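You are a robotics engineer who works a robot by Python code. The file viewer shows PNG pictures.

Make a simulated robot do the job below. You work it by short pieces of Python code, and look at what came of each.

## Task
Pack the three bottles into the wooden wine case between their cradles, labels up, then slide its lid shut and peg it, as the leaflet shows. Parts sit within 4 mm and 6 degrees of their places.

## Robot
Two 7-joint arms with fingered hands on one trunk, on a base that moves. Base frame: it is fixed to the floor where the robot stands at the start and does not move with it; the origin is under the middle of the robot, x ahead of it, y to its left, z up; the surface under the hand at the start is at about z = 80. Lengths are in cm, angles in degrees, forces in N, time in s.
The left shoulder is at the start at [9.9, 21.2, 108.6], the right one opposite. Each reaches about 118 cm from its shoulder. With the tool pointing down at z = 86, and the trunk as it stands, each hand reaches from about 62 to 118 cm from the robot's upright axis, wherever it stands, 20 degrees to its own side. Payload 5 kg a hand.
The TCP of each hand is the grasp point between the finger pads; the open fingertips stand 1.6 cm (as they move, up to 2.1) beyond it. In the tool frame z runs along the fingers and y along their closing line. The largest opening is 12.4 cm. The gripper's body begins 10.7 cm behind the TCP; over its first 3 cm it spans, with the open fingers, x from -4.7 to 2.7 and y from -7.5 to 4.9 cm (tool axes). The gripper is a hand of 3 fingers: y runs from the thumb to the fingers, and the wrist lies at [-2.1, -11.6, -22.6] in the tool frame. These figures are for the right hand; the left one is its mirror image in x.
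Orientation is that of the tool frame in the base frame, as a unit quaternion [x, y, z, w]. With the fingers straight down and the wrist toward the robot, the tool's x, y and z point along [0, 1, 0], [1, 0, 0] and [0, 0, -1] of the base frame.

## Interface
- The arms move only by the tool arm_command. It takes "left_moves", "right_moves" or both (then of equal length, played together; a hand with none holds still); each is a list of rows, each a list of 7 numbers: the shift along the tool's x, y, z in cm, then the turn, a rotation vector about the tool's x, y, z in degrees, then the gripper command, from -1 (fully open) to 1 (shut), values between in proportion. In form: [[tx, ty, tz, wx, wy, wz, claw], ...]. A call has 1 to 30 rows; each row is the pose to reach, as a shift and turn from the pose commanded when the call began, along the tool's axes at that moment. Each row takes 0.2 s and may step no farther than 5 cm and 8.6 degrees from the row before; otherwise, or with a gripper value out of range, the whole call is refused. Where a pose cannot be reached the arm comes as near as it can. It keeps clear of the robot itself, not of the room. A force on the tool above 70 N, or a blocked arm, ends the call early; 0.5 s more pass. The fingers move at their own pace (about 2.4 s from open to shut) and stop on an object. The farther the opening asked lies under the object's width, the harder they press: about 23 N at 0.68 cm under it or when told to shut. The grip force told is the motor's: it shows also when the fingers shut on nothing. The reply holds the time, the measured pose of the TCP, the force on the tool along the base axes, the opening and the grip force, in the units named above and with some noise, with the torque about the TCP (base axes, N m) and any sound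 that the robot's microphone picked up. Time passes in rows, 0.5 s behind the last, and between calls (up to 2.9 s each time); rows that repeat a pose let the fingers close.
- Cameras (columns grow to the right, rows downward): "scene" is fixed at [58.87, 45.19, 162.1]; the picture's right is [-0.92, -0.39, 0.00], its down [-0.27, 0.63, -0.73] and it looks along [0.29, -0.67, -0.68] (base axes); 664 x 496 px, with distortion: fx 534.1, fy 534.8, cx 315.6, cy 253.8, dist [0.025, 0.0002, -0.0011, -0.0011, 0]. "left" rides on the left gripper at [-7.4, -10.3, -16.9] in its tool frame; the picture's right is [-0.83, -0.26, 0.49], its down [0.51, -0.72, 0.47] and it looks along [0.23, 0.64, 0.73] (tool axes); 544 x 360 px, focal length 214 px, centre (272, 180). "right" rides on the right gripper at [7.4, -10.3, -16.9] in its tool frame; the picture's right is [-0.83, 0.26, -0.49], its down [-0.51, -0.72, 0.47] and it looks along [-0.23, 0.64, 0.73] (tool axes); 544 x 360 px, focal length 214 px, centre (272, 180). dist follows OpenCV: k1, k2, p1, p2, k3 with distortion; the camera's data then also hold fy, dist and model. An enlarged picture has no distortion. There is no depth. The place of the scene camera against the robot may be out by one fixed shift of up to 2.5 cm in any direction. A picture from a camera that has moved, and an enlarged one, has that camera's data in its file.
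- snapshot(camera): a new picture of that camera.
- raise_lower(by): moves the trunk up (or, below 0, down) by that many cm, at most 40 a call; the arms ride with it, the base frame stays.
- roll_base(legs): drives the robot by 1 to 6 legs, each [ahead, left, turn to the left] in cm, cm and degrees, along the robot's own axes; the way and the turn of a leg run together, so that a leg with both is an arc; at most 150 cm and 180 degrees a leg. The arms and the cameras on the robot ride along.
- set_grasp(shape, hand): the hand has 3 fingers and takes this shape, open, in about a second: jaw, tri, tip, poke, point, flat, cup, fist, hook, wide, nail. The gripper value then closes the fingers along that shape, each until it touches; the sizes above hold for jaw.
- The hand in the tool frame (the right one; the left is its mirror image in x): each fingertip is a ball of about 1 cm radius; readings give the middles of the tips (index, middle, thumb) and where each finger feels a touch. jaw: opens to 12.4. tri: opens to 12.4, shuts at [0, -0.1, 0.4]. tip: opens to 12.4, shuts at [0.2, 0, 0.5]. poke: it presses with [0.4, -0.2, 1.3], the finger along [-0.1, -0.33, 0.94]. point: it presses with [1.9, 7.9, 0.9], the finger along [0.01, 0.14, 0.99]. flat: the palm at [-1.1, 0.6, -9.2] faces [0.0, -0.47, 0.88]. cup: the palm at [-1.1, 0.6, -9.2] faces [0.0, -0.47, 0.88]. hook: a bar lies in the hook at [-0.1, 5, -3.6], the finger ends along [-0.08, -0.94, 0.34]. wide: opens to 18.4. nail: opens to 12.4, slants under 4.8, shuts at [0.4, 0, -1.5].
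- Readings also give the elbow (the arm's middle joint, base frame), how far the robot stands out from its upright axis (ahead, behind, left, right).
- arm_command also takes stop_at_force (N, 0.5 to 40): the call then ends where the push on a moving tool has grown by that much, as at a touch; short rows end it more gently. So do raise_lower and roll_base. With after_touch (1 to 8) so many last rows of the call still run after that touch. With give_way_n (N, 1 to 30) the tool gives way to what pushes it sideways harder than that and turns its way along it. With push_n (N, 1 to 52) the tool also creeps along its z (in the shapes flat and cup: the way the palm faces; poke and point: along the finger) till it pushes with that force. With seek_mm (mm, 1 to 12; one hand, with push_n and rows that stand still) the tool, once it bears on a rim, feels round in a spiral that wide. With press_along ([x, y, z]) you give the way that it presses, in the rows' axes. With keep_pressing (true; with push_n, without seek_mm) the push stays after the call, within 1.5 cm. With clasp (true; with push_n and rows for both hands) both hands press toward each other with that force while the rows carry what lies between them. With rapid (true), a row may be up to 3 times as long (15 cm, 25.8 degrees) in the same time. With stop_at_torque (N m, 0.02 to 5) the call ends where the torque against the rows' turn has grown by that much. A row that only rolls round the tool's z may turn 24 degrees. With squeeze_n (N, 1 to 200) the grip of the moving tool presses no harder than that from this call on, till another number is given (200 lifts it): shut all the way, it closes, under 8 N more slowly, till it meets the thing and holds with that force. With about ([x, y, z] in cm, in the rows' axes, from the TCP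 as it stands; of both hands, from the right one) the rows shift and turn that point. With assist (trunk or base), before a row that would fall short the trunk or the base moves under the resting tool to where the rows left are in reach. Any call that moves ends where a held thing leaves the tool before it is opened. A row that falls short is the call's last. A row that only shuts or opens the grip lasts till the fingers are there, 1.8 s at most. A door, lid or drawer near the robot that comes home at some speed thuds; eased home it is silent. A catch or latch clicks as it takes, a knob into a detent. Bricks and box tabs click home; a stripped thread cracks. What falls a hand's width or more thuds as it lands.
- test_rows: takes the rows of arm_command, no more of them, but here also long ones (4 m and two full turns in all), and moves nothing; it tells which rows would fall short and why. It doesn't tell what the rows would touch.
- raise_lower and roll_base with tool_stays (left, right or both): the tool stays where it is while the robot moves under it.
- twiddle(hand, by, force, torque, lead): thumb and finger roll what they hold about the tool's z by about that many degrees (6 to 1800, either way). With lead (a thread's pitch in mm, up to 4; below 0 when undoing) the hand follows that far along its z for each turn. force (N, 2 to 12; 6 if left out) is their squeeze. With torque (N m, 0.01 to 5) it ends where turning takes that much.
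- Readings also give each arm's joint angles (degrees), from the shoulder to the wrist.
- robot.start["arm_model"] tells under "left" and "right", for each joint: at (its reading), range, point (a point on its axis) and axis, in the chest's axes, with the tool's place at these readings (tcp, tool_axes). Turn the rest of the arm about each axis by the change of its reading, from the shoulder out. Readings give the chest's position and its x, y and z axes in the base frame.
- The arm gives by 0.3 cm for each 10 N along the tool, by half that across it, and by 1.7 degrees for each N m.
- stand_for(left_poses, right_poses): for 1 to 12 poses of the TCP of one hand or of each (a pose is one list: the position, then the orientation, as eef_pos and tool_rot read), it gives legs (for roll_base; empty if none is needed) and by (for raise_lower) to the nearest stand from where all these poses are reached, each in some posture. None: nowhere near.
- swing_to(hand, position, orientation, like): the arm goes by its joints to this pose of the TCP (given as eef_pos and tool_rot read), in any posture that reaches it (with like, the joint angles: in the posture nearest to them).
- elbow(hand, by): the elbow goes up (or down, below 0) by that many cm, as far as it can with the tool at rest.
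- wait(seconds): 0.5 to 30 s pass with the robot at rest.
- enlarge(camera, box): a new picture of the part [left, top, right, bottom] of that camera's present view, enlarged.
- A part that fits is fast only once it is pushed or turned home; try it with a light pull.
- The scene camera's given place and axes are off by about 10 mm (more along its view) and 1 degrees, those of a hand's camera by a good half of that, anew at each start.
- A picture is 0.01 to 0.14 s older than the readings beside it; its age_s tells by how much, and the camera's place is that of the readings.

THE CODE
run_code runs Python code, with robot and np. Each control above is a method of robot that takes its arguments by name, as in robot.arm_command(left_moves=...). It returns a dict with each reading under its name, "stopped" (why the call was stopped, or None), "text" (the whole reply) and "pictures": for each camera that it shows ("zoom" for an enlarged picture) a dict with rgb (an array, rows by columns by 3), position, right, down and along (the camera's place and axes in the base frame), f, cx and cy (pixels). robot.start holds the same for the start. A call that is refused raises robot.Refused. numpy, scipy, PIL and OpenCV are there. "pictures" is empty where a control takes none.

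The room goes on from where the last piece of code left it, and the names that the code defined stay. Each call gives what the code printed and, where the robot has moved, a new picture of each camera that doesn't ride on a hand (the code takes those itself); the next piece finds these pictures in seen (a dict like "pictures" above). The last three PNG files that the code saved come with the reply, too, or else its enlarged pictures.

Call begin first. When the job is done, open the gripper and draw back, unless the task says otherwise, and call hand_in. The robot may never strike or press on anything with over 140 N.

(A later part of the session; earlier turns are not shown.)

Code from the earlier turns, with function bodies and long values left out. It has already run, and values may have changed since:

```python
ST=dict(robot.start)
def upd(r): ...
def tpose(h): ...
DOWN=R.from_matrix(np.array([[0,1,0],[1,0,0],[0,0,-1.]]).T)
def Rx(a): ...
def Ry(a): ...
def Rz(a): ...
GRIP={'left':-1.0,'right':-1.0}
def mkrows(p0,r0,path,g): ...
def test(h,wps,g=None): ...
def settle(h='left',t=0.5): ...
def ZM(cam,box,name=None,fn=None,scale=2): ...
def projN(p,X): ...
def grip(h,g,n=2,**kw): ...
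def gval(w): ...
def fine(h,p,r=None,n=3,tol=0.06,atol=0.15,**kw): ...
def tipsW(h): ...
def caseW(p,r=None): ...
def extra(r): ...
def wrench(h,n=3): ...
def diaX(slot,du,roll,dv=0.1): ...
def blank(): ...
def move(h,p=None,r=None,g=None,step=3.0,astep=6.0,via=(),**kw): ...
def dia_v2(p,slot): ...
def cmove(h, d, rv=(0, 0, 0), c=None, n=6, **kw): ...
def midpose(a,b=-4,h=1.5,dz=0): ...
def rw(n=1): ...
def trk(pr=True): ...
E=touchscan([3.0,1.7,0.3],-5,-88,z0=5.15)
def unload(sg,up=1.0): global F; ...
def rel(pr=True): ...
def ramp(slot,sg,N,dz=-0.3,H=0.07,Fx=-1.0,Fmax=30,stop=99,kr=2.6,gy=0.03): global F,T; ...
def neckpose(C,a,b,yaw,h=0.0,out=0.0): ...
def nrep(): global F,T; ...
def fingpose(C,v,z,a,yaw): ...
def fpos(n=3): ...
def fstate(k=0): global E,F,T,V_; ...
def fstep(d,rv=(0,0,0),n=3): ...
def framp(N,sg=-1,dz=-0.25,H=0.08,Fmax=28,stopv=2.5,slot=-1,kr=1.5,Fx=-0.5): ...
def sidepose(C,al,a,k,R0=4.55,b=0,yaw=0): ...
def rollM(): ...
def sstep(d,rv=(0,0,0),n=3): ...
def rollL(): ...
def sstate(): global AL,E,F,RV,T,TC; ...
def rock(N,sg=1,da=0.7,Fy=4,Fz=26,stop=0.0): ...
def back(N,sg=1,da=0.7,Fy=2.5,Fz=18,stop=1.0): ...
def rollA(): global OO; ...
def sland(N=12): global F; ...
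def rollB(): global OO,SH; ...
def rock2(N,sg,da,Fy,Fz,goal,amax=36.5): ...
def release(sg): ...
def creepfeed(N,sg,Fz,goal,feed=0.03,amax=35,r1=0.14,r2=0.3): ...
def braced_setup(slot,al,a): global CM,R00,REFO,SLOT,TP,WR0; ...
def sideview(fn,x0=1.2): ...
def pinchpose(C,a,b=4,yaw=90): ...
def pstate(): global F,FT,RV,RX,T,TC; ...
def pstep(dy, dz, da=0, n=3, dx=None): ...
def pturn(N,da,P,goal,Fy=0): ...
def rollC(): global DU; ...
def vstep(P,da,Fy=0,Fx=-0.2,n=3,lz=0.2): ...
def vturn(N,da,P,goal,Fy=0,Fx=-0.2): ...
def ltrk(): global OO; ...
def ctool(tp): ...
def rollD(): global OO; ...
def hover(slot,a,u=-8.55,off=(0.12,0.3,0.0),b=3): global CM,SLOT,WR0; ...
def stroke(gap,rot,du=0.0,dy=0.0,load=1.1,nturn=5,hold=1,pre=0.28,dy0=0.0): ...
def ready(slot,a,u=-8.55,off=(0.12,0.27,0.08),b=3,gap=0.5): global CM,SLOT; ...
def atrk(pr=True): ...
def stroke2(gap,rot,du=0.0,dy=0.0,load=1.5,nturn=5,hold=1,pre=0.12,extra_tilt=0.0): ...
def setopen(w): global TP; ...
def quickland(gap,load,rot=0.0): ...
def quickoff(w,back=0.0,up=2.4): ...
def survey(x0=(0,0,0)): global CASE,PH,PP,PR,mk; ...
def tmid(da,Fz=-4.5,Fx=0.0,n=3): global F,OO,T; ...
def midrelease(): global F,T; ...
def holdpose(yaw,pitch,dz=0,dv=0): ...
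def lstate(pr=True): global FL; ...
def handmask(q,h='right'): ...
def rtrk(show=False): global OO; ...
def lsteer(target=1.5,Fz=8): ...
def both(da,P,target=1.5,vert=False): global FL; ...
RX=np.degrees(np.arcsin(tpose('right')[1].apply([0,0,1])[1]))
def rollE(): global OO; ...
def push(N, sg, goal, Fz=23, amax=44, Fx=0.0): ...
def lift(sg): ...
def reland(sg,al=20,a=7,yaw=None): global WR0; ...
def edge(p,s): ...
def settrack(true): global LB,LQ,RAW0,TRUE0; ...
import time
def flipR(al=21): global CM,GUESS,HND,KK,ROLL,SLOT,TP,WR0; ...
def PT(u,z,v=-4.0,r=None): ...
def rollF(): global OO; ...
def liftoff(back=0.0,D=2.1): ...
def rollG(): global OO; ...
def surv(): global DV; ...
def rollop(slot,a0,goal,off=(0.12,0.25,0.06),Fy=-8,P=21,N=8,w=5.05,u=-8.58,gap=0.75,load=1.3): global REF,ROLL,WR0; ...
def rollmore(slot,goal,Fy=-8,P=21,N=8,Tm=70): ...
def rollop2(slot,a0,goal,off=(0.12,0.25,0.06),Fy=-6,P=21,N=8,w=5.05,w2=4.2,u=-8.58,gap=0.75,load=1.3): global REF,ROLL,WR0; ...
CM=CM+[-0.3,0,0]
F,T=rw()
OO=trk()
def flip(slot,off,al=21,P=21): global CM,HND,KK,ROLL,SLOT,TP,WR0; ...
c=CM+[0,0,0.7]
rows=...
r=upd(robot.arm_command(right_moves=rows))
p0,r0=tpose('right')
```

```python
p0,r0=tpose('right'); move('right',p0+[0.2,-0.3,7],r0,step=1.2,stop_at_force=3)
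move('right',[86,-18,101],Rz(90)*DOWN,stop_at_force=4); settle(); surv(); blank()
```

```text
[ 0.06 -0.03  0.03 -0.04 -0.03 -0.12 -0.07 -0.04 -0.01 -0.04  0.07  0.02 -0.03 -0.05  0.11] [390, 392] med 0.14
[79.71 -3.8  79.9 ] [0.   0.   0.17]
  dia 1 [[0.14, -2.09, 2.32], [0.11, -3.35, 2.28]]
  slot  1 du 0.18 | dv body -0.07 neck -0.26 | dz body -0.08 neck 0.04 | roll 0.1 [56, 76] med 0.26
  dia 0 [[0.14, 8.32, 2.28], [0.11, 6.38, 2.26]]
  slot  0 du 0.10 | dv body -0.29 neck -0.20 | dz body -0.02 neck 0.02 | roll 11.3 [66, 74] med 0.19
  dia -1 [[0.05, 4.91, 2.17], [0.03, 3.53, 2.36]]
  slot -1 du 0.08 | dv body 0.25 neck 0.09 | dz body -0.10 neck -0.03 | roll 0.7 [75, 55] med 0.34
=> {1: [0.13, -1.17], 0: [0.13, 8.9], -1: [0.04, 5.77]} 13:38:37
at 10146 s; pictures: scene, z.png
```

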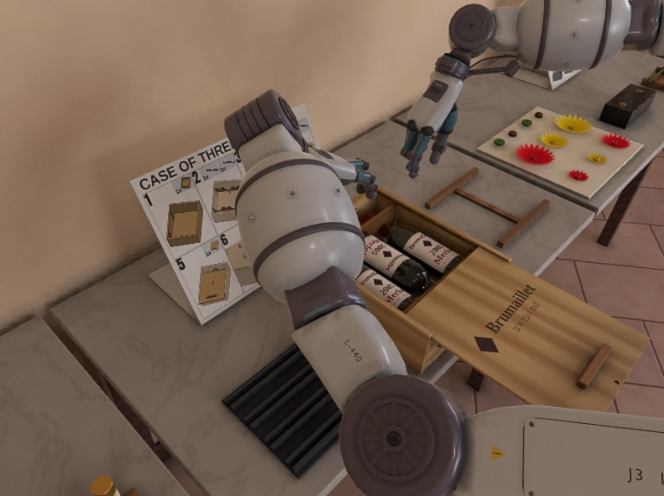

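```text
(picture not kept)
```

```python
move('left',[84,38,106],Rz(-60)*DOWN,via=[([85,22,104],Rz(-80)*DOWN)],stop_at_force=5)
grip('right',gval(8.0),5,squeeze_n=200); upd(robot.wait(seconds=1.0)); OO=trk(); M_0=OO[0][1]-DV[0][1]; print('scene zero',M_0)
CM=caseW([7.8,0.15,4.95])+[0.12,0.0,-0.08]
move('right',*midpose(-2,-9,1.2,dz=9),step=1.5,astep=6,stop_at_force=3); WR0=wrench('right',2)
move('right',*midpose(-2,-9,4.0),step=0.8,stop_at_force=2); fine('right',*midpose(-2,-9,3.5)); WR0=wrench('right',3)
p,r=midpose(-2,-9,1.35); res=move('right',p,r,step=0.4,stop_at_force=2)
print(ST['right_touch'])
grip('right',1,5,squeeze_n=30); F,T=rw()
cmove('right',np.clip(F*[0.04,0.05,0.03],-.2,.2)+[0,0,0.22],n=3); F,T=rw(); OO=trk(); G=M_0-2.4
for i in range(12):
    tmid(-min(1.8,max(0.5,(OO[0][1]-G)*0.7)),Fx=0.0)
    if abs(T)>45 or ST['right_touch'][1] is not None or (0 in OO and OO[0][1]<G+0.5): break
blank()
```

```text
right opening 7.67 grip 0.0 tips [[0.04, 4.96, 0.49], [-1.3, -0.43, -5.68], [0.01, -5.1, 0.26]] 
  L -3.3 u0.37 |M 6.7 u0.36 |R 3.4 u0.24
scene zero -2.18650433866247
None
right opening 6.11 grip 23.4 tips [[-0.03, 3.99, 0.47], [-1.33, -0.36, -6.87], [0.02, -4.37, 0.43]] 
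   F [-0.4 -1.   0.3] T about axis -8.4 p [87.69 -3.33 86.64] rx -2.2 open 6.11 23.1 [[0.04, 3.42, 0.54], None, [-0.02, -3.61, 0.58]]
   F [-1.4 -1.6 -3. ] T about axis -9.1 p [87.68 -3.54 86.6 ] rx -2.2 open 6.06 22.8 [[-0.03, 3.45, 0.53], None, [-0.01, -3.61, 0.73]]
  L -4.3 u0.38 |M 6.8 u0.37 |R 5.0 u0.25
10184 [-0.  -0.4 -4.7] T -4 rx -0.5  L -4.5 u0.38 |M 3.5 u0.37 |R 5.4 u0.24
10185 [-0.5 -0.4 -3.2] T -11 rx 0.9  L -4.8 u0.38 |M 1.7 u0.39 |R 5.8 u0.24
10187 [-0.5 -0.6 -3.3] T -8 rx 3.0  L -5.1 u0.38 |M -0.6 u0.39 |R 6.0 u0.24
10189 [-0.2 -0.3 -3.9] T -4 rx 5.1  L -5.6 u0.38 |M -3.6 u0.39 |R 6.4 u0.24
10190 [ 1.3  1.1 -2.9] T -10 rx 5.7  L -5.8 u0.37 |M -4.7 u0.39 |R 6.5 u0.24
at 10190 s; pictures: scene, z.png
```

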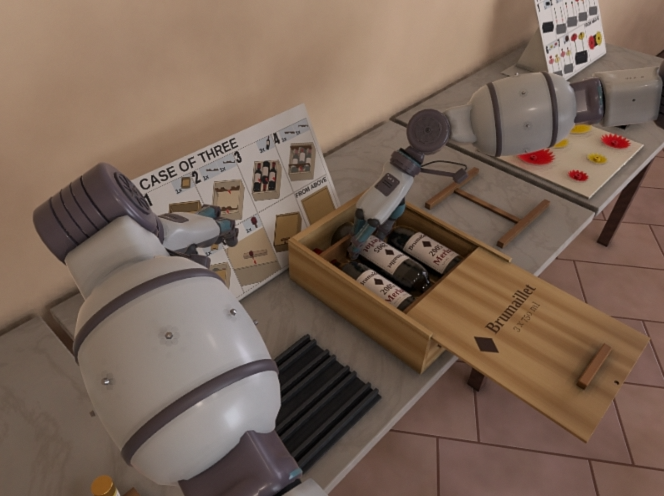

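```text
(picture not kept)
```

```python
cmove('right',[0,0,-0.2],(-1.0,0,0),c=CM,n=2)
grip('right',gval(7.8),3,squeeze_n=200); trk(); print(ST['right_touch'],M_0)
p0,r0=tpose('right'); move('right',p0+[-0.3,0.0,2.5],r0,step=0.8,stop_at_force=1.5); move('right',p0+[-1,0,9],r0,step=1.5,stop_at_force=2); trk()
move('right',[86,-18,101],Rz(90)*DOWN,stop_at_force=4); setopen(5.1)
move('left',[86,10,101],Rz(-90)*DOWN,via=[([85,22,104],Rz(-80)*DOWN)],stop_at_force=5); settle()
surv(); blank()
```

```text
right opening 7.64 grip 0.2 tips [[-0.02, 4.75, 0.49], [-1.31, -0.33, -5.67], [-0.1, -4.92, 0.32]] 
  L -6.1 u0.37 |M -5.7 u0.37 |R 7.0 u0.24
None -2.18650433866247
  L -6.1 u0.37 |M -5.5 u0.38 |R 6.9 u0.23
right opening 6.0 grip 0.1 tips [[-0.02, 3.89, 0.51], [-1.31, -0.33, -5.67], [-0.04, -4.06, 0.34]] 
right opening 4.95 grip 0.1 tips [[0.04, 3.56, 0.56], [-1.31, -0.33, -5.67], [0.04, -3.59, 0.34]] 
[-0.02  0.08 -0.02  0.05  0.02  0.01 -0.06  0.02  0.02 -0.01  0.05  0.03  0.05  0.04  0.05] [400, 400] med 0.14
[79.69 -3.72 79.9 ] [0.   0.   0.16]
  dia 1 [[0.14, -4.89, 2.31], [0.11, -6.26, 2.26]]
  slot  1 du 0.18 | dv body -0.04 neck -0.21 | dz body -0.08 neck 0.03 | roll -3.2 [56, 76] med 0.27
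  dia 0 [[0.14, -3.39, 2.28], [0.11, -4.66, 2.27]]
  slot  0 du 0.10 | dv body 0.18 neck 0.33 | dz body 0.03 neck 0.02 | roll -7.4 [60, 78] med 0.25
  dia -1 [[0.06, 8.33, 2.18], [0.03, 6.72, 2.34]]
  slot -1 du 0.09 | dv body 0.21 neck 0.04 | dz body -0.12 neck -0.03 | roll 4.5 [77, 56] med 0.37
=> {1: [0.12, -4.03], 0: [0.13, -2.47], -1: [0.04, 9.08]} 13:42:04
at 10222 s; pictures: scene, z.png
```

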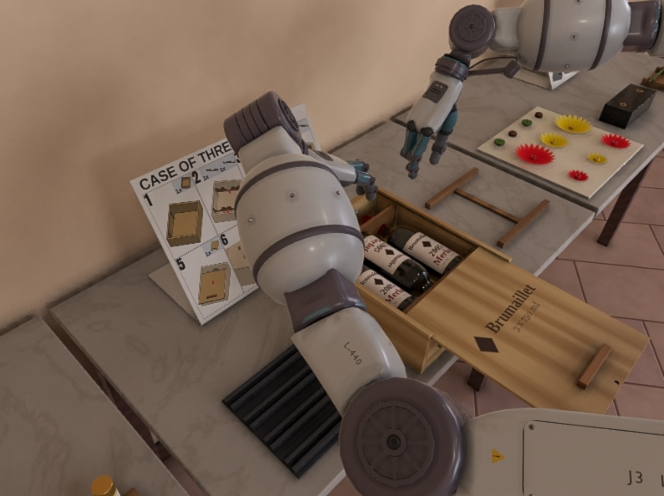

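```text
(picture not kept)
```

```python
settrack(DV); ROLL=rollG
move('right',[74,-14,99],Rz(90)*DOWN,step=2,stop_at_force=4); setopen(5.05)
ready(-1,-26,u=-8.58,off=(0.12,0.18,0.06),gap=0.7); WR0=wrench('right',2); REF={}; rollG(); print(); REF={s:DV[s][1] for s in DV if s!=-1}
p0,r0=tpose('right'); c=CM+[0,0,0.7]
rows=mkrows(p0,r0,[(c+Rx(a).apply(p0-c)+[dx,dy,dz],Rx(a)*r0) for a,dx,dy,dz in ((0.25,0,0,-0.7),(1.1,0,-0.03,-1.4),(2.3,0,-0.06,-1.95),(3.6,0.15,-0.14,-2.05),(4.8,0.3,-0.22,-2.1),(4.8,0.3,-0.22,-2.1))],GRIP['right'])
r=upd(robot.arm_command(right_moves=rows)); extra(r); pstate()
for i in range(7):
    e=RV-0.1*T-1.0
    if not e>2.6 or abs(T)>72 or RX>-16: break
    pstep(-0.08 if e>5 else -0.04,np.clip((FT[2]-19.5)*0.045,-.15,.12),1.2 if e>5 else 0.7,n=2,dx=0.15 if e>6 else 0)
blank()
```

```text
{1: (np.float64(0.3049468378900535), np.float64(-2.2332501643287306)), 0: (np.float64(0.3169432102194225), np.float64(-1.0195620764899966)), -1: (np.float64(0.22517455115414542), np.float64(10.091495483338067))}
right opening 5.8 grip 0.1 tips [[0.01, 3.86, 0.46], [-1.31, -0.33, -5.67], [0.05, -4.05, 0.5]] 
right opening 4.81 grip 0.0 tips [[0.11, 3.51, 0.64], [-1.31, -0.33, -5.67], [0.04, -3.64, 0.33]] 
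[sh 0.0|L -4.9 M -2.7 R 9.3] 
[sh 2.1|L -4.8 M -1.7 R 4.7] 10243 Ft [-2.4 -5.4 23.1] T -44 rx -22.3 op 7.06 g5  i(79 r3.61 -0.5,0.5) t(-31 r3.66 0.6,0.4) ROLL 4.73
[sh -4.1|L -5.6 M -0.9 R 2.3] 10246 Ft [-2.5 -4.4 19.2] T -15 rx -20.3 op 7.10 g5  i(74 r3.58 -0.6,0.4) t(-36 r3.69 0.6,0.5) ROLL 2.28
[sh -4.7|L -5.6 M -0.9 R 0.2] 10249 Ft [-1.7 -2.8 14.8] T -21 rx -19.3 op 7.20 g4  i(76 r3.53 -0.6,0.3) t(-38 r3.81 0.4,0.4) ROLL 0.20
at 10250 s; pictures: scene, z.png
```

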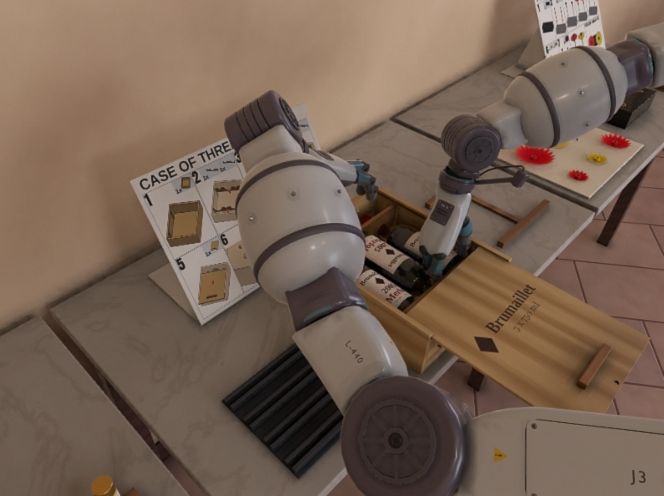

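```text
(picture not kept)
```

```python
liftoff(-0.9,D=1.9)
p0,r0=tpose('right'); move('right',p0+[0.2,0.3,7],r0,step=1.2,stop_at_force=3)
move('right',[86,-18,101],Rz(90)*DOWN,stop_at_force=4); settle(); surv(); blank()
```

```text
>> stopped in row 4 (right hand): the held thing left the tool; the commanded pose is now the measured one
None [L u0.15 -9.8 | M u0.17 -5.5 | R u0.26 -5.3] 
[-0.09 -0.1  -0.01 -0.02  0.04 -0.03  0.05 -0.06  0.04 -0.05  0.03 -0.02  0.04 -0.05 -0.01] [396, 402] med 0.14
[79.6  -3.83 79.9 ] [0.   0.   0.14]
  dia 1 [[0.12, -10.2, 2.33], [0.1, -11.48, 2.24]]
  slot  1 du 0.17 | dv body -0.12 neck -0.11 | dz body -0.08 neck -0.02 | roll -8.1 [80, 77] med 0.21
  dia 0 [[0.15, -5.68, 2.32], [0.12, -6.7, 2.25]]
  slot  0 du 0.11 | dv body 0.17 neck 0.21 | dz body 0.02 neck 0.04 | roll -8.6 [60, 80] med 0.23
  dia -1 [[0.22, -5.18, 2.28], [0.19, -6.22, 2.3]]
  slot -1 du 0.25 | dv body 0.05 neck 0.06 | dz body -0.08 neck -0.02 | roll -7.0 [73, 62] med 0.27
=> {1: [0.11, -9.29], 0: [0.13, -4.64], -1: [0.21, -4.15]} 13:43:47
at 10265 s; pictures: scene, z.png
```

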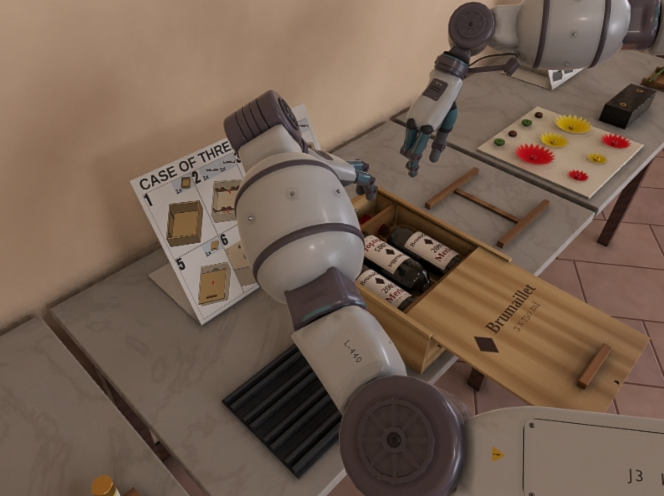

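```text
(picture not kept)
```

```python
move('left',[84,38,106],Rz(-60)*DOWN,via=[([85,22,104],Rz(-80)*DOWN)],stop_at_force=5)
move('right',[80,-16,104],Rz(90)*DOWN,stop_at_force=4)
upd(robot.set_grasp(shape='jaw',hand='right')); GRIP['right']=-1; grip('right',-1,4,squeeze_n=200); upd(robot.wait(seconds=0.5))
move('right',[81,-14,105],Rz(-90)*DOWN,via=[([80,-16,104],Rz(45)*DOWN),([80,-16,104],Rz(0)*DOWN),([80,-16,104],Rz(-45)*DOWN)],astep=8,stop_at_force=5)
GUESS={s:DV[s][1]-2.5 for s in DV}
flip(-1,[0.2,0.08,0.14],al=20); blank()
```

```text
right opening 11.9 grip 0.0 tips [[0.9, 7.12, 0.38], [-1.57, 7.18, 0.5], [0.01, -7.19, 0.21]] 
[L u0.18 -9.1 | M u0.21 -5.5 | R u0.24 -4.3] 
[array([  2.9, -20.5,   7.5]), array([  0.4, -20.6,   7.3]), array([ 2. , -6.3,  9.4])]
[L u0.18 -9.1 | M u0.21 -5.5 | R u0.25 -4.3] 10301 [-0.   0.1  0.1] T -3 E [1.53 4.86] al 18 rx 6.7 op 14.34  ROLL -4.35
[L u0.17 -8.7 | M u0.21 -5.6 | R u0.23 6.3] 10302 [-0.2 -0.9  7.1] T 14 E [1.67 3.79] al 24 rx 6.6 op 14.40  c(al 23 r 3.62 d[0.3 0.4]) ROLL 6.34
[L u0.18 -8.7 | M u0.22 -5.9 | R u0.24 6.4] 
[L u0.18 -8.7 | M u0.21 -5.9 | R u0.23 6.4] 
at 10310 s; pictures: scene, z.png
```

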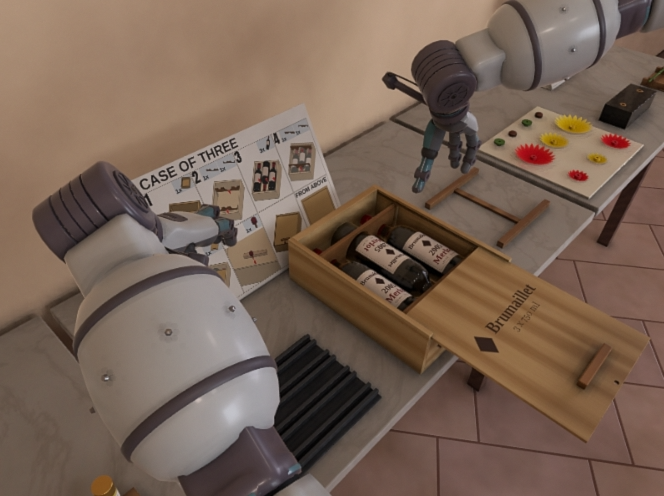

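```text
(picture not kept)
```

```python
move('right',[84,-14,103],Rz(90)*DOWN,via=[([80,-16,104],Rz(-45)*DOWN),([80,-16,104],Rz(0)*DOWN),([80,-16,104],Rz(45)*DOWN)],astep=8,stop_at_force=5)
upd(robot.set_grasp(shape='tip',hand='right')); GRIP['right']=-1
grip('right',gval(8.0),5,squeeze_n=200); upd(robot.wait(seconds=1.0)); OO=trk(); M_0=-2.65
CM=caseW([8.1,0.15,4.95])+[0.12,0.03,-0.08]
move('right',*midpose(7,-9,1.2,dz=9),step=1.5,astep=6,stop_at_force=3); WR0=wrench('right',2)
move('right',*midpose(7,-9,4.0),step=0.8,stop_at_force=2); fine('right',*midpose(7,-9,3.5)); WR0=wrench('right',3)
p,r=midpose(7,-9,1.3); res=move('right',p,r,step=0.4,stop_at_force=2); print(ST['right_touch'])
grip('right',1,5,squeeze_n=30); F,T=rw()
cmove('right',np.clip(F*[0.04,0.05,0.03],-.2,.2)+[0,0,0.22],n=3); F,T=rw(); OO=trk(); G=M_0+2.6
for i in range(12):
    tmid(min(1.6,max(0.4,(G-OO[0][1])*0.7)),Fx=0.5)
    if abs(T)>45 or ST['right_touch'][1] is not None or (0 in OO and OO[0][1]>G-0.4): break
for i in range(2):
    tmid(np.clip(-T*0.06,-.3,.3),Fz=0.3)
    if abs(F[2])<1.5: break
grip('right',gval(7.8),3,squeeze_n=200); trk(); print(ST['right_touch']); blank()
```

```text
right opening 7.87 grip 0.0 tips [[0.08, 4.97, 0.41], [-1.26, -0.47, -5.57], [0.09, -5.11, 0.37]] 
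  L -10.7 u0.47 |M -7.9 u0.50 |R 4.4 u0.52
[None, None, [0.61, -5.88, 0.1]]
right opening 5.93 grip 23.2 tips [[-0.02, 3.96, 0.51], [-1.31, -0.4, -6.97], [0.06, -4.35, 0.41]] 
   F [0.7 0.3 0.5] T about axis -8.9 p [87.55 -3.71 86.76] rx 6.9 open 5.93 22.6 [[0.03, 3.32, 0.58], None, [-0.03, -3.6, 0.65]]
   F [-0.2  0.5 -2.6] T about axis -4.3 p [87.57 -3.7  86.78] rx 6.9 open 5.93 23.1 [[0.0, 3.33, 0.6], None, [0.02, -3.61, 0.7]]
  L -10.7 u0.47 |M -8.7 u0.50 |R 4.7 u0.53
10345 [-1.4 -1.  -5. ] T 1 rx 5.5  L -10.7 u0.47 |M -7.9 u0.51 |R 4.8 u0.53
10346 [ 2.5  1.1 -2.6] T 4 rx 4.0  L -10.7 u0.46 |M -6.7 u0.49 |R 4.7 u0.52
10348 [-0.3  0.4 -2.8] T 4 rx 2.3  L -10.7 u0.47 |M -6.0 u0.50 |R 4.7 u0.53
10350 [ 0.7  1.4 -2.3] T 6 rx 0.9  L -10.7 u0.47 |M -4.1 u0.49 |R 4.7 u0.52
10351 [-0.6  1.1 -2.9] T 3 rx -1.0  L -10.8 u0.47 |M -4.0 u0.52 |R 4.7 u0.53
10353 [ 0.7  0.2 -4.7] T 3 rx -2.3  L -10.8 u0.46 |M -2.1 u0.50 |R 4.7 u0.52
10354 [ 0.8 -1.3 -5.3] T 5 rx -3.9  L -10.7 u0.46 |M -0.5 u0.48 |R 4.8 u0.52
10356 [ 0.6 -0.3 -3.3] T 4 rx -4.5  L -10.7 u0.46 |M 0.0 u0.49 |R 4.8 u0.52
10357 [ 2.1  1.5 -0.1] T 2 rx -4.5  L -10.8 u0.46 |M -0.3 u0.46 |R 4.7 u0.52
right opening 7.74 grip 0.0 tips [[-0.03, 4.91, 0.49], [-1.34, -0.49, -5.68], [-0.08, -5.04, 0.37]] 
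  L -10.8 u0.46 |M -0.1 u0.46 |R 4.8 u0.52
None
at 10359 s; pictures: scene, z.png
```

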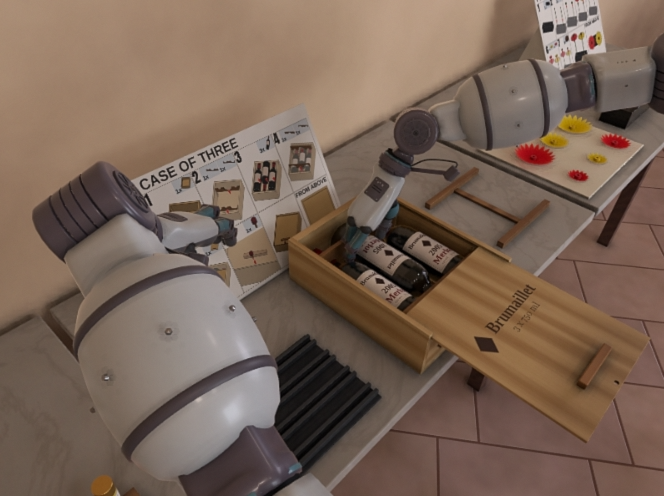

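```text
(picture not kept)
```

```python
grip('right',1,5,squeeze_n=30); F,T=rw(); OO=trk(); G=M_0+0.0
for i in range(4):
    tmid(-min(1.2,max(0.4,(OO[0][1]-G)*0.5)),Fx=0.0,Fz=0.0)
    if OO[0][1]<G+0.4: break
grip('right',gval(7.8),3,squeeze_n=200); trk(); print(ST['right_touch']); blank()
```

```text
right opening 5.66 grip 23.0 tips [[0.04, 3.67, 0.51], [-1.3, -0.45, -6.98], [0.02, -4.09, 0.38]] 
   F [1.1 0.5 2. ] T about axis 0.8 p [87.55 -3.24 87.02] rx -3.9 open 5.66 23.6 [[0.11, 3.07, 0.52], None, [0.01, -3.42, 0.69]]
  L -10.7 u0.46 |M -0.9 u0.43 |R 5.0 u0.52
10364 [ 0.3 -1.9 -2.8] T -6 rx -3.5  L -10.7 u0.46 |M -1.0 u0.42 |R 5.1 u0.52
10365 [-0.6 -1.6 -0.7] T -0 rx -2.7  L -10.7 u0.46 |M -1.5 u0.44 |R 5.1 u0.52
10368 [1.3 0.5 1.8] T 2 rx -1.9  L -10.7 u0.46 |M -3.9 u0.43 |R 5.2 u0.52
right opening 7.82 grip 0.0 tips [[0.04, 4.92, 0.53], [-1.22, -0.49, -5.67], [0.01, -5.0, 0.35]] 
  L -10.8 u0.46 |M -4.1 u0.43 |R 5.3 u0.52
None
at 10369 s; pictures: scene, z.png
```

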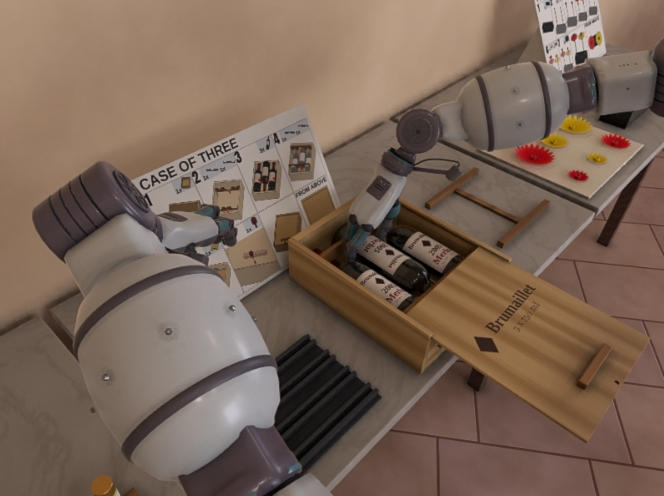

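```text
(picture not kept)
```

```python
p0,r0=tpose('right'); move('right',p0+[-0.3,0.0,2.5],r0,step=0.8,stop_at_force=1.5); move('right',p0+[-1,0,9],r0,step=1.5,stop_at_force=2)
move('right',[86,-18,101],Rz(90)*DOWN,stop_at_force=4); setopen(5.0)
move('left',[86,10,101],Rz(-90)*DOWN,via=[([85,22,104],Rz(-80)*DOWN)],stop_at_force=5); settle(); surv()
def setopenL(w):
    global TPL_
    grip('left',gval(w+1.0),2,squeeze_n=200); grip('left',gval(w),5); upd(robot.wait(seconds=1.0)); TPL_=np.mean([upd(robot.wait(seconds=0.5)) and np.array(ST['left_fingertips'],float) for j in range(2)],0)
def readyL(a=-25.5,u=-8.55,off=(0.13,0.22,0.15),b=3,gap=0.85):
    global CM
    CM=caseW([u,-7.97,4.95])+off; r=Rx(a)*Ry(b)*Rz(-90)*DOWN; p=CM-r.apply(ctool(TPL_))
    if tpose('left')[0][2]>92:
        move('left',p+[0.5,0.2,8.5],r,step=1.5,astep=6,stop_at_force=3); move('left',p+[0.1,0.1,2.2],r,step=0.8,stop_at_force=2)
    else: move('left',p+[0,0.05,gap+0.8],r,step=0.6,astep=4,stop_at_force=3)
    fine('left',p+[0,0,gap],r,n=2); print(ST['left_touch'],(tipsW('left')-CM).round(2))
def strokeL(gap,rot,du=0.0,dy=0.0,load=1.1,nturn=5,hold=1,pre=0.28):
    p0,r0=tpose('left'); c=CM+[0,0,gap]; D=gap+load; K=[]
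    for f,g in ((0.35,0.03),(0.7,0.13),(1,pre)): K.append((g*rot,[du*g*0.6,dy*g,-D*f]))
    for i in range(1,nturn+1):
        g=pre+(1-pre)*i/nturn; K.append((g*rot,[du*g,dy*g,-D]))
    K+=[K[-1]]*hold
    for f in (0.6,0.2,-0.3,-0.7): K.append((rot*0.97,[du*0.9,dy*0.9,-D*f]))
    rows=mkrows(p0,r0,[(c+Rx(a).apply(p0-c)+np.array(d),Rx(a)*r0) for a,d in K],GRIP['left'])
    r=upd(robot.arm_command(left_moves=rows)); extra(r); print(r['stopped'],ST['left_touch'],ST['left_opening']); upd(robot.wait(seconds=2.0))
def rtk():
    q=ZM('right',RB); o={}
    for s in (1,0,-1):
        d=dia_v2(q,s)
        if d is not None: o[s]=np.array(d[:2])-RAWR.get(s,0)+(np.array(DV[s]) if s in RAWR else 0)
    print('[%s]'%' | '.join('%s u%.2f %.1f'%('RML'[s+1],*o[s]) for s in o)); return o
q_=ZM('right',[0,0,544,360]); cc=projN(q_,np.array([diaX(s,0,0) for s in (1,0,-1)])); RB=[int(cc[:,0].mean()-66),int(cc[:,1].mean()-46),int(cc[:,0].mean()+66),int(cc[:,1].mean()+42)]
RAWR={}; RAWR=rtk(); rtk()
upd(robot.set_grasp(shape='tip',hand='left')); GRIP['left']=-1; grip('left',-1,3); setopenL(5.0)
r=Rx(-25.5)*Ry(3)*Rz(-90)*DOWN; p=caseW([-8.55,-7.97,4.95])-r.apply(ctool(TPL_))
test('left',[(np.array([74,-2,99.]),Rz(-90)*DOWN),(p+[0.5,0.2,8.5],r),(p,r),(p,Rx(10)*r)]); blank()
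```

```text
right opening 6.07 grip 0.0 tips [[0.08, 3.94, 0.49], [-1.32, -0.44, -5.6], [-0.02, -4.08, 0.35]] 
right opening 5.15 grip 0.2 tips [[0.03, 3.47, 0.61], [-1.19, -0.36, -5.7], [-0.01, -3.54, 0.22]] 
[-0.04  0.12  0.05 -0.02 -0.08 -0.05 -0.03 -0.05  0.09  0.04 -0.01  0.02 -0.03 -0.07  0.03] [384, 401] med 0.15
[79.56 -3.71 79.9 ] [0.   0.   0.19]
  dia 1 [[0.13, -10.12, 2.32], [0.09, -11.51, 2.23]]
  slot  1 du 0.17 | dv body -0.12 neck -0.12 | dz body -0.09 neck -0.02 | roll -8.0 [80, 77] med 0.21
  dia 0 [[0.08, -2.68, 2.33], [0.04, -3.9, 2.26]]
  slot  0 du 0.04 | dv body 0.17 neck 0.26 | dz body 0.04 neck 0.04 | roll -6.1 [61, 77] med 0.31
  dia -1 [[0.22, 6.22, 2.21], [0.17, 4.57, 2.31]]
  slot -1 du 0.23 | dv body 0.15 neck 0.04 | dz body -0.09 neck -0.08 | roll 3.0 [78, 54] med 0.36
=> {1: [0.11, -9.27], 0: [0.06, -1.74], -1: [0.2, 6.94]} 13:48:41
[L u0.23 -9.0 | M u0.16 -0.7 | R u0.31 8.2]
[L u0.11 -9.3 | M u0.06 -1.7 | R u0.20 6.9]
left opening 11.62 grip 0.0 tips [[-0.08, 6.8, 0.33], [1.19, -0.46, -5.75], [-0.02, -7.23, 0.2]] 
left opening 6.02 grip 0.0 tips [[0.02, 4.05, 0.5], [1.3, -0.38, -5.63], [-0.02, -4.13, 0.36]] 
left opening 4.9 grip 0.1 tips [[-0.01, 3.45, 0.57], [1.31, -0.45, -5.7], [0.0, -3.65, 0.44]] 
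every row is in reach
left fingertips at the last pose, as now bent (base frame): [[61.2, -39.3, 88.3], [64.7, -34.9, 93.2], [63.7, -32.9, 86.5]]
at 10406 s; pictures: scene, z.png
```

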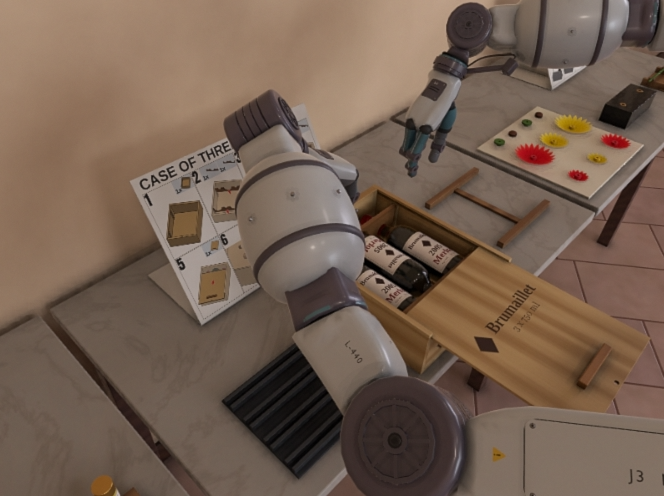

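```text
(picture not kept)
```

```python
move('right',[74,-6,99],Rz(90)*DOWN,step=2,stop_at_force=4)
setopen(5.0); ready(1,25.5,u=-8.55,off=(0.12,0.25,0.08),gap=0.95); print((tipsW('right')-CM).round(2)[[0,2]])
_atrk=atrk; atrk=lambda pr=True: {}
stroke(0.95,-10.3,du=0.0,dy=0.2,load=1.5,nturn=6); atrk=_atrk
p0,r0=tpose('right'); move('right',p0+[0.2,-0.3,7],r0,step=1.2,stop_at_force=3)
move('right',[86,-18,101],Rz(90)*DOWN,stop_at_force=4); settle(); rtk()
upd(robot.set_grasp(shape='wide',hand='left')); GRIP['left']=-1; grip('left',-1,3); settle(); surv(); blank()
```

```text
right opening 5.87 grip 0.0 tips [[-0.01, 3.99, 0.49], [-1.19, -0.36, -5.7], [-0.09, -4.11, 0.36]] 
right opening 4.77 grip 0.1 tips [[-0.02, 3.45, 0.53], [-1.31, -0.36, -5.72], [0.01, -3.64, 0.38]] 
touching [None, None, [-0.03, -2.82, 1.13]]
[[ 0.22  1.97  4.89]
 [ 0.19 -4.5   1.97]]
None None 5.02

[L u0.19 -3.0 | M u0.11 -2.4 | R u0.23 8.4]
left opening 18.29 grip 0.1 tips [[-0.82, 10.05, -1.88], [1.64, 10.1, -1.83], [-0.03, -10.35, -1.86]] 
[ 0.12 -0.14 -0.02  0.08  0.    0.01 -0.05 -0.04  0.08 -0.01  0.1   0.09 -0.07  0.05 -0.02] [378, 389] med 0.15
[79.68 -3.85 79.9 ] [0.   0.   0.17]
  dia 1 [[0.19, -3.68, 2.32], [0.15, -4.96, 2.24]]
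  slot  1 du 0.23 | dv body -0.08 neck -0.22 | dz body -0.08 neck 0.03 | roll -1.6 [57, 75] med 0.25
  dia 0 [[0.08, -2.65, 2.31], [0.06, -3.89, 2.25]]
  slot  0 du 0.05 | dv body 0.18 neck 0.32 | dz body 0.04 neck 0.02 | roll -6.5 [61, 77] med 0.24
  dia -1 [[0.21, 8.47, 2.2], [0.19, 6.79, 2.32]]
  slot -1 du 0.25 | dv body 0.13 neck 0.04 | dz body -0.12 neck -0.01 | roll 5.3 [77, 54] med 0.35
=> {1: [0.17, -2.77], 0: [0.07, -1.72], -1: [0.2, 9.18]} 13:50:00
at 10448 s; pictures: scene, z.png
```

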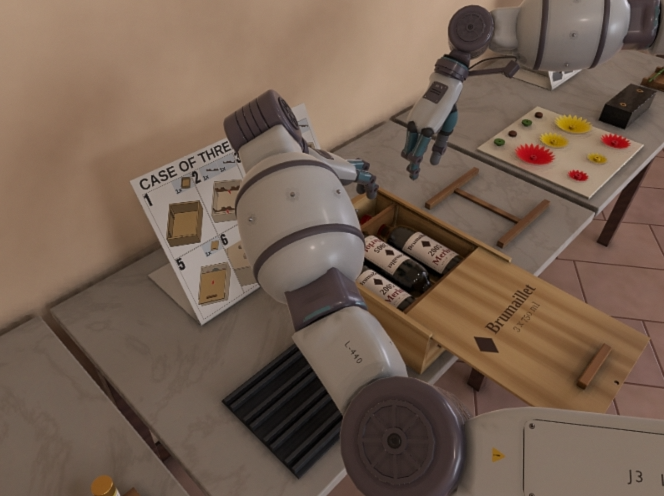

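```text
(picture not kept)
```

```python
RAWR={}; RAWR=rtk()
upd(robot.set_grasp(shape='tip',hand='left')); GRIP['left']=-1; grip('left',-1,3)
move('left',[74,-2,99],Rz(-90)*DOWN,step=2,stop_at_force=4); setopenL(5.0)
readyL(gap=0.9,u=-8.45); rtk()
strokeL(0.9,9.3,du=-0.3,dy=-0.2,load=1.5,nturn=6); rtk(); blank()
```

```text
[L u0.17 0.6 | M u0.08 1.5 | R u0.21 12.9]
left opening 11.82 grip 0.1 tips [[-0.03, 7.1, 0.28], [1.28, -0.47, -5.78], [0.0, -7.15, 0.2]] 
left opening 5.93 grip 0.1 tips [[-0.02, 3.94, 0.47], [1.2, -0.4, -5.72], [0.01, -4.09, 0.24]] 
left opening 4.7 grip 0.0 tips [[0.01, 3.53, 0.57], [1.2, -0.4, -5.72], [-0.05, -3.64, 0.4]] 
None [[ 0.12 -2.12  5.14]
 [ 1.63  4.11  9.06]
 [ 0.09  4.42  2.2 ]]
[L u0.23 -5.2 | M u0.12 -3.1 | R u0.25 7.7]
None None 4.75
[L u0.22 -6.2 | M u0.12 -3.6 | R u0.24 8.4]
at 10476 s; pictures: scene, z.png
```

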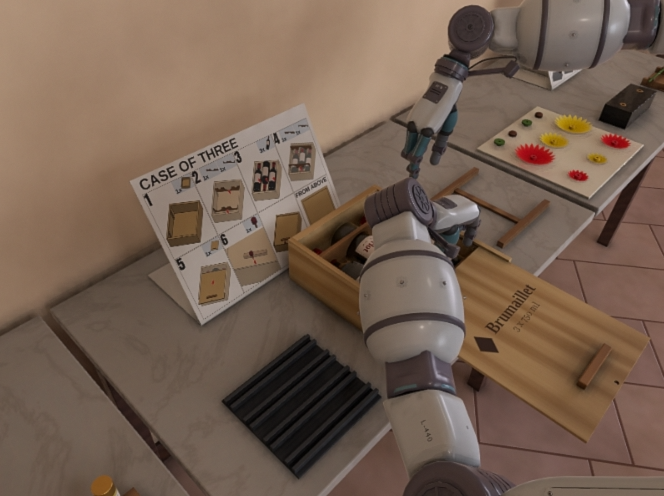

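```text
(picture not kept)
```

```python
setopenL(5.0); readyL(gap=0.9,u=-8.5,off=(0.13,-0.02,0.0)); rtk()
strokeL(0.9,10.0,du=0.0,dy=-0.2,load=1.5,nturn=6); rtk(); blank()
```

```text
left opening 5.67 grip 0.0 tips [[0.02, 3.91, 0.47], [1.2, -0.4, -5.72], [-0.03, -4.05, 0.38]] 
left opening 4.81 grip 0.1 tips [[0.06, 3.38, 0.54], [1.2, -0.4, -5.72], [-0.02, -3.6, 0.45]] 
[None, None, [0.15, -3.05, 1.06]] [[ 0.17 -1.9   4.91]
 [ 1.62  4.2   8.85]
 [ 0.26  4.54  1.97]]
[L u0.24 -4.3 | M u0.12 -2.3 | R u0.22 10.2]
None None 5.11
[L u0.34 -5.4 | M u0.22 -2.8 | R u0.33 11.3]
at 10489 s; pictures: scene, z.png
```

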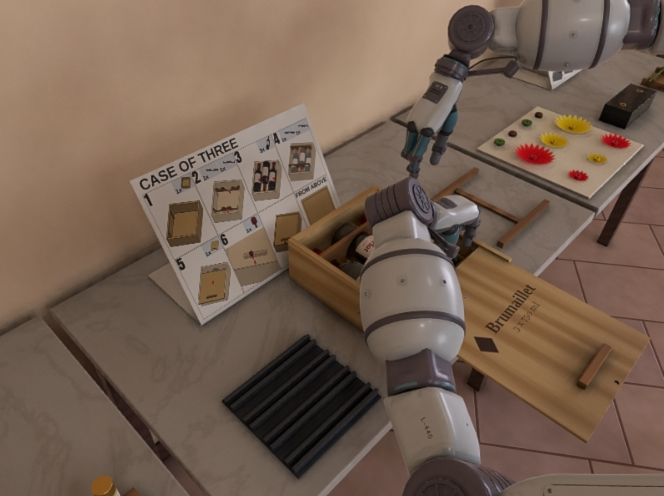

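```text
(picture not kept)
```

```python
p0,r0=tpose('left'); move('left',p0+[0.2,0.3,7],r0,step=1.2,stop_at_force=3)
move('left',[86,10,101],Rz(-90)*DOWN,stop_at_force=4); upd(robot.set_grasp(shape='wide',hand='left')); GRIP['left']=-1; grip('left',-1,3); settle(); surv()
move('left',[84,38,106],Rz(-60)*DOWN,via=[([85,22,104],Rz(-80)*DOWN)],stop_at_force=5)
upd(robot.set_grasp(shape='jaw',hand='right')); GRIP['right']=-1; grip('right',-1,4,squeeze_n=200); upd(robot.wait(seconds=0.5))
SLOT=-1; ROLL=rollE; KK=2; HND='right'; GUESS={s:DV[s][1]-2.5 for s in DV}
rollE(); TP=np.array(ST['right_fingertips'],float); print()
CM=caseW([2.4,-7.97,4.95])+[0.12,0.15,-0.08]
pT,rT=sidepose(CM,-21,4,2,R0=4.55,yaw=90)
move('right',pT+[0,0,10],rT,step=2,astep=6,stop_at_force=4); move('right',pT+[0,0,1.5],rT,step=1,stop_at_force=2); fine('right',pT+[0,0,0.75],rT); WR0=wrench('right',2); sstate()
def tap(sg,depth,lat=1.75,hold=2):
    p0,r0=tpose('right'); c=tipsW('right')[2]; d=np.array([0,-sg*lat,4.22-depth])-(c-CM); d[0]=0
    K=[(sg*1.1*f,d*f) for f in (1/3,2/3,1)]+[(sg*1.1,d)]*hold+[(sg*0.5,d+[0,0,0.8]),(0,d+[0,0,1.6]),(0,d+[0,0,2.2])]
    r=upd(robot.arm_command(right_moves=mkrows(p0,r0,[(c+Rx(a).apply(p0-c)+e,Rx(a)*r0) for a,e in K],GRIP['right']))); extra(r); upd(robot.wait(seconds=0.8)); rollE(); print()
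tap(1,0.7); blank()
```

```text
left opening 18.34 grip 0.0 tips [[-0.85, 10.16, -1.93], [1.6, 10.21, -1.81], [-0.02, -10.31, -2.01]] 
[-0.03  0.14  0.01 -0.1  -0.08 -0.09 -0.09  0.03  0.06 -0.09  0.04  0.13  0.06 -0.   -0.01] [379, 388] med 0.15
[79.65 -3.72 79.9 ] [0.   0.   0.18]
  dia 1 [[0.17, -5.49, 2.32], [0.16, -6.71, 2.25]]
  slot  1 du 0.21 | dv body -0.12 neck -0.19 | dz body -0.08 neck 0.01 | roll -3.1 [56, 76] med 0.25
  dia 0 [[0.07, -3.76, 2.29], [0.06, -4.94, 2.27]]
  slot  0 du 0.04 | dv body 0.17 neck 0.27 | dz body 0.04 neck 0.02 | roll -7.3 [60, 77] med 0.22
  dia -1 [[0.18, 9.93, 2.2], [0.16, 7.99, 2.31]]
  slot -1 du 0.22 | dv body 0.07 neck 0.03 | dz body -0.14 neck 0.01 | roll 7.2 [78, 54] med 0.35
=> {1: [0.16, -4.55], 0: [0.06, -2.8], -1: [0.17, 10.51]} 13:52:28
right opening 11.87 grip 0.0 tips [[0.96, 7.09, 0.44], [-1.58, 7.16, 0.41], [0.01, -7.24, 0.14]] 
[L u0.19 -5.9 | M u0.10 -5.1 | R u0.13 9.6] 
[L u0.19 -5.9 | M u0.05 -5.1 | R u0.13 9.6] 10533 [ 0.2  0.2 -0. ] T -5 E [-1.74  5.1 ] al -19 rx 4.0 op 14.37  ROLL 9.62
[L u0.19 -6.1 | M u0.09 -5.2 | R u0.13 9.6] 
at 10536 s; pictures: scene, z.png
```

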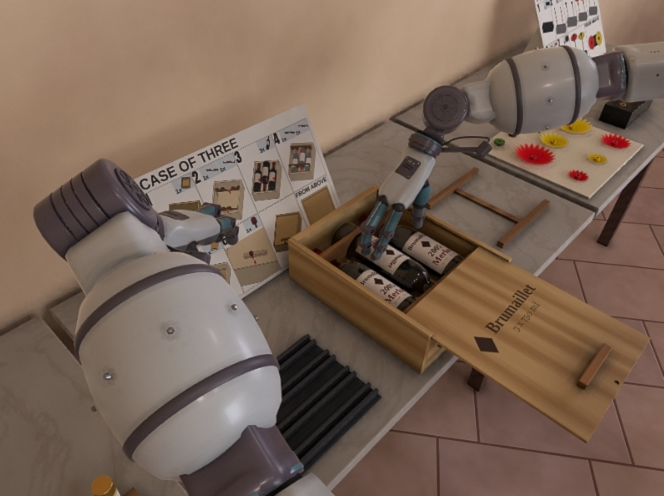

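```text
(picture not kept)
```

```python
fine('right',pT+[0,-0.1,0.75],rT,n=2); tap(1,0.92,lat=1.95); blank()
```

```text
[L u0.19 -7.3 | M u0.04 -5.6 | R u0.13 9.0]
at 10541 s; pictures: scene, z.png
```

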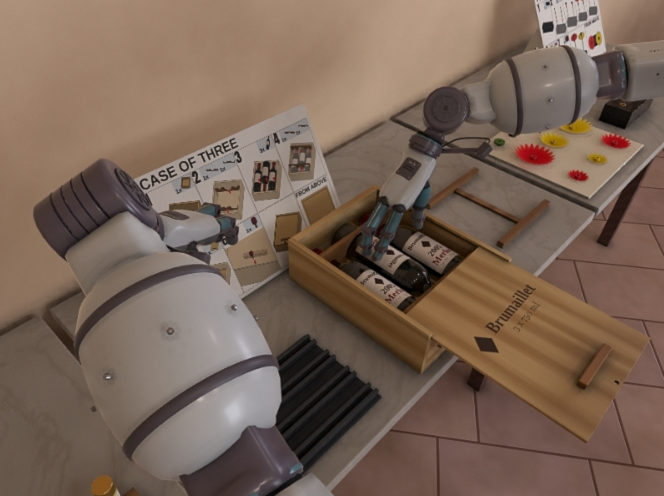

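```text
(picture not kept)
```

```python
fine('right',pT+[0,-0.3,0.65],rT,n=2); tap(1,1.25,lat=2.3,hold=1); blank()
```

```text
[L u0.19 -7.6 | M u-0.02 -5.9 | R u0.13 9.0]
at 10545 s; pictures: scene, z.png
```

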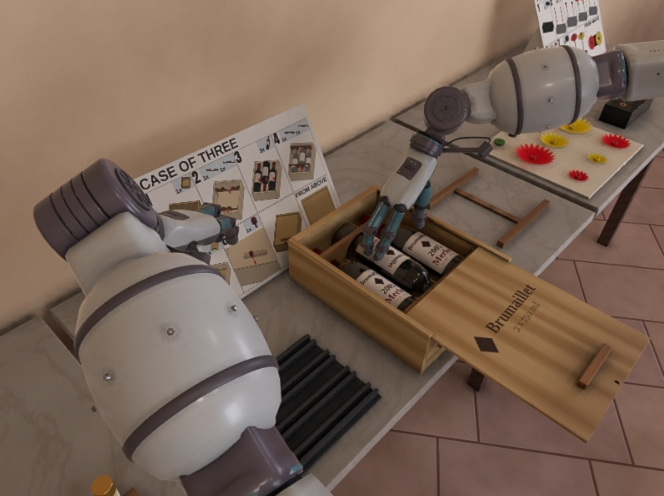

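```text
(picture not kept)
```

```python
fine('right',pT+[0,-0.3,0.65],rT,n=2); sstate()
d=np.array([0,-2.3,4.22-1.5])-E; d[0]=0
sstep(d,(1.6,0,0),n=3); RV0=RV
for i in range(14):
    if not RV>2.9 or abs(AL)>41 or abs(T)>62: break
    dz=np.clip((F[2]-17.5)*0.055,-.2,.05)
    sstep([np.clip(F[0]*0.04,-.1,.1),-0.09 if T>-27 else -0.06,dz],(-dz*1.7,0,0),n=2)
d=F[2]*0.06; cmove('right',[0,F[1]*0.05+0.1,d+1.5],(-d*1.7,0,0),c=tipsW('right')[2],n=3); upd(robot.wait(seconds=0.8)); ROLL(); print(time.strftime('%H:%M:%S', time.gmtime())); blank()
```

```text
[L u0.19 -7.6 | M u-0.01 -5.9 | R u0.13 9.0] 10546 [ 0.   0.3 -0.3] T -3 E [-1.87  5.07] al -20 rx 4.1 op 14.37  ROLL 9.00
[L u0.18 -8.0 | R u0.18 -11.0] 10548 [-0.4 -2.3  7.8] T -17 E [-2.51  3.2 ] al -38 rx 4.4 op 14.57  c(al -41 r 3.46 d[0.2 0.6]) ROLL -10.99
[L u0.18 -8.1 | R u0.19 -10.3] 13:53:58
at 10550 s; pictures: scene, z.png
```

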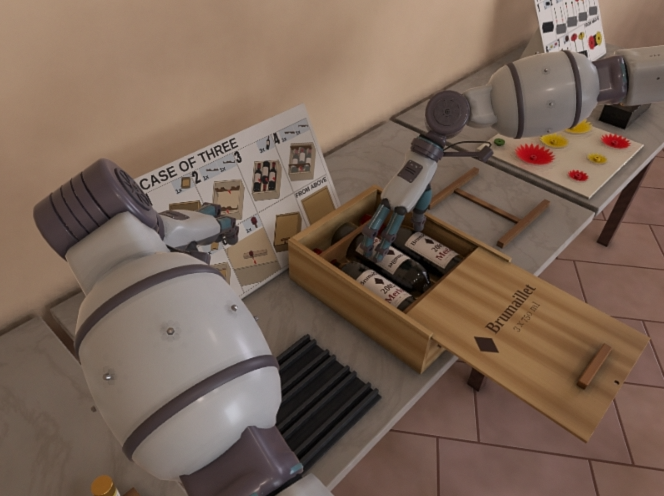

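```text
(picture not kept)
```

```python
p0,r0=tpose('right'); move('right',p0+[0,0.3,10],r0,step=2,stop_at_force=4)
move('right',[81,-14,105],Rz(-90)*DOWN,via=[([80,-12,104],Rz(90)*DOWN),([80,-16,104],Rz(45)*DOWN),([80,-16,104],Rz(0)*DOWN),([80,-16,104],Rz(-45)*DOWN)],astep=8,stop_at_force=5)
GUESS[0]=-8; rollE(); print(); TP=np.array(ST['right_fingertips'],float)
CM=caseW([1.8,-7.97,4.95])+[0.2,0.05,0.12]
pT,rT=sidepose(CM,21,7,2,R0=4.55,yaw=-90)
move('right',pT+[0,0,10],rT,step=2,astep=6,stop_at_force=4); move('right',pT+[0,0,1.5],rT,step=1,stop_at_force=2)
for dep,lat in ((0.7,1.75),(0.85,1.85),(1.0,1.9),(1.15,1.95),(1.3,2.0),(1.5,2.05)):
    fine('right',pT+[0,0,0.7],rT,n=2); tap(-1,dep,lat=lat,hold=1)
    if -1 not in OO or OO[-1][1]>-6: break
print(dep); blank()
```

```text
[L u0.19 -8.0 | M u0.11 -5.9 | R u0.18 -10.2] 
[L u0.18 -8.3 | M u0.11 -6.1 | R u0.18 -9.8] 
[L u0.19 -8.5 | M u0.11 -6.2 | R u0.18 -8.7] 
[L u0.18 -8.7 | M u0.11 -6.3 | R u0.19 -8.2] 
[L u0.18 -8.9 | M u0.11 -6.4 | R u0.10 9.7] 
1.15
at 10590 s; pictures: scene, z.png
```

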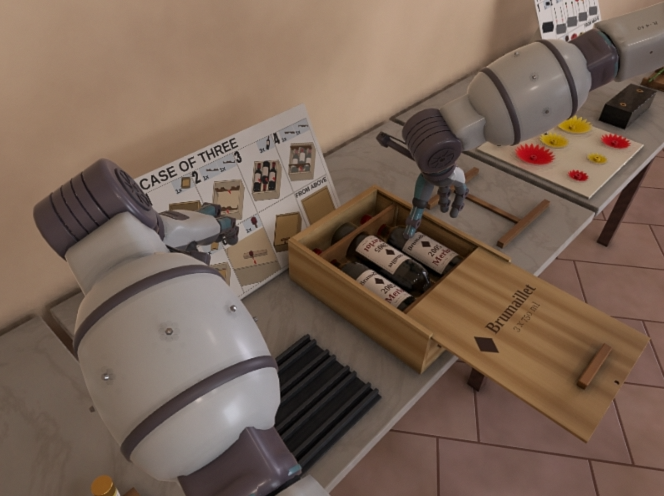

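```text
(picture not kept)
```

```python
p0,r0=tpose('right'); move('right',p0+[0,-0.3,10],r0,step=2,stop_at_force=4)
move('right',[82,-12,103],Rz(90)*DOWN,via=[([80,-16,104],Rz(-45)*DOWN),([80,-16,104],Rz(0)*DOWN),([80,-16,104],Rz(45)*DOWN)],astep=8,stop_at_force=5)
TP=np.array(ST['right_fingertips'],float)
CM=caseW([2.4,-7.97,4.95])+[0.12,0.15,-0.08]
pT,rT=sidepose(CM,-21,4,2,R0=4.55,yaw=90)
move('right',pT+[0,0,10],rT,step=2,astep=6,stop_at_force=4); move('right',pT+[0,0,1.5],rT,step=1,stop_at_force=2)
dep,lat=0.9,1.95
for i in range(9):
    fine('right',pT+[0,-0.1,0.7],rT,n=1); prev=OO[-1][1]; tap(1,dep,lat=lat,hold=1)
    if -1 not in OO or OO[-1][1]<5.5: break
    if prev-OO[-1][1]<0.25: dep=min(dep+0.07,1.15); lat+=0.03
    elif OO[-1][1]<8: dep-=0.12; lat-=0.03
print(dep); blank()
```

```text
[L u0.18 -9.0 | M u0.03 -6.5 | R u0.12 9.7] 
[L u0.18 -9.1 | M u0.05 -6.7 | R u0.12 9.7] 
[L u0.18 -9.2 | M u0.05 -7.0 | R u0.11 9.7] 
[L u0.18 -9.2 | M u0.04 -7.2 | R u0.11 9.7] 
[L u0.18 -9.3 | M u0.06 -7.3 | R u0.11 9.6] 
[L u0.18 -9.3 | M u-0.02 -7.7 | R u0.12 9.5] 
[L u0.18 -9.4 | M u-0.01 -7.8 | R u0.12 9.5] 
[L u0.17 -9.4 | M u0.06 -7.8 | R u0.11 9.6] 
[L u0.17 -9.4 | R u0.11 9.6] 
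1.15
at 10640 s; pictures: scene, z.png
```

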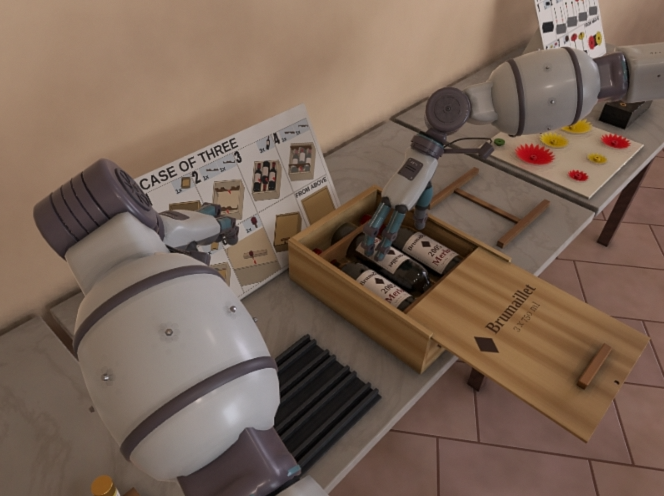

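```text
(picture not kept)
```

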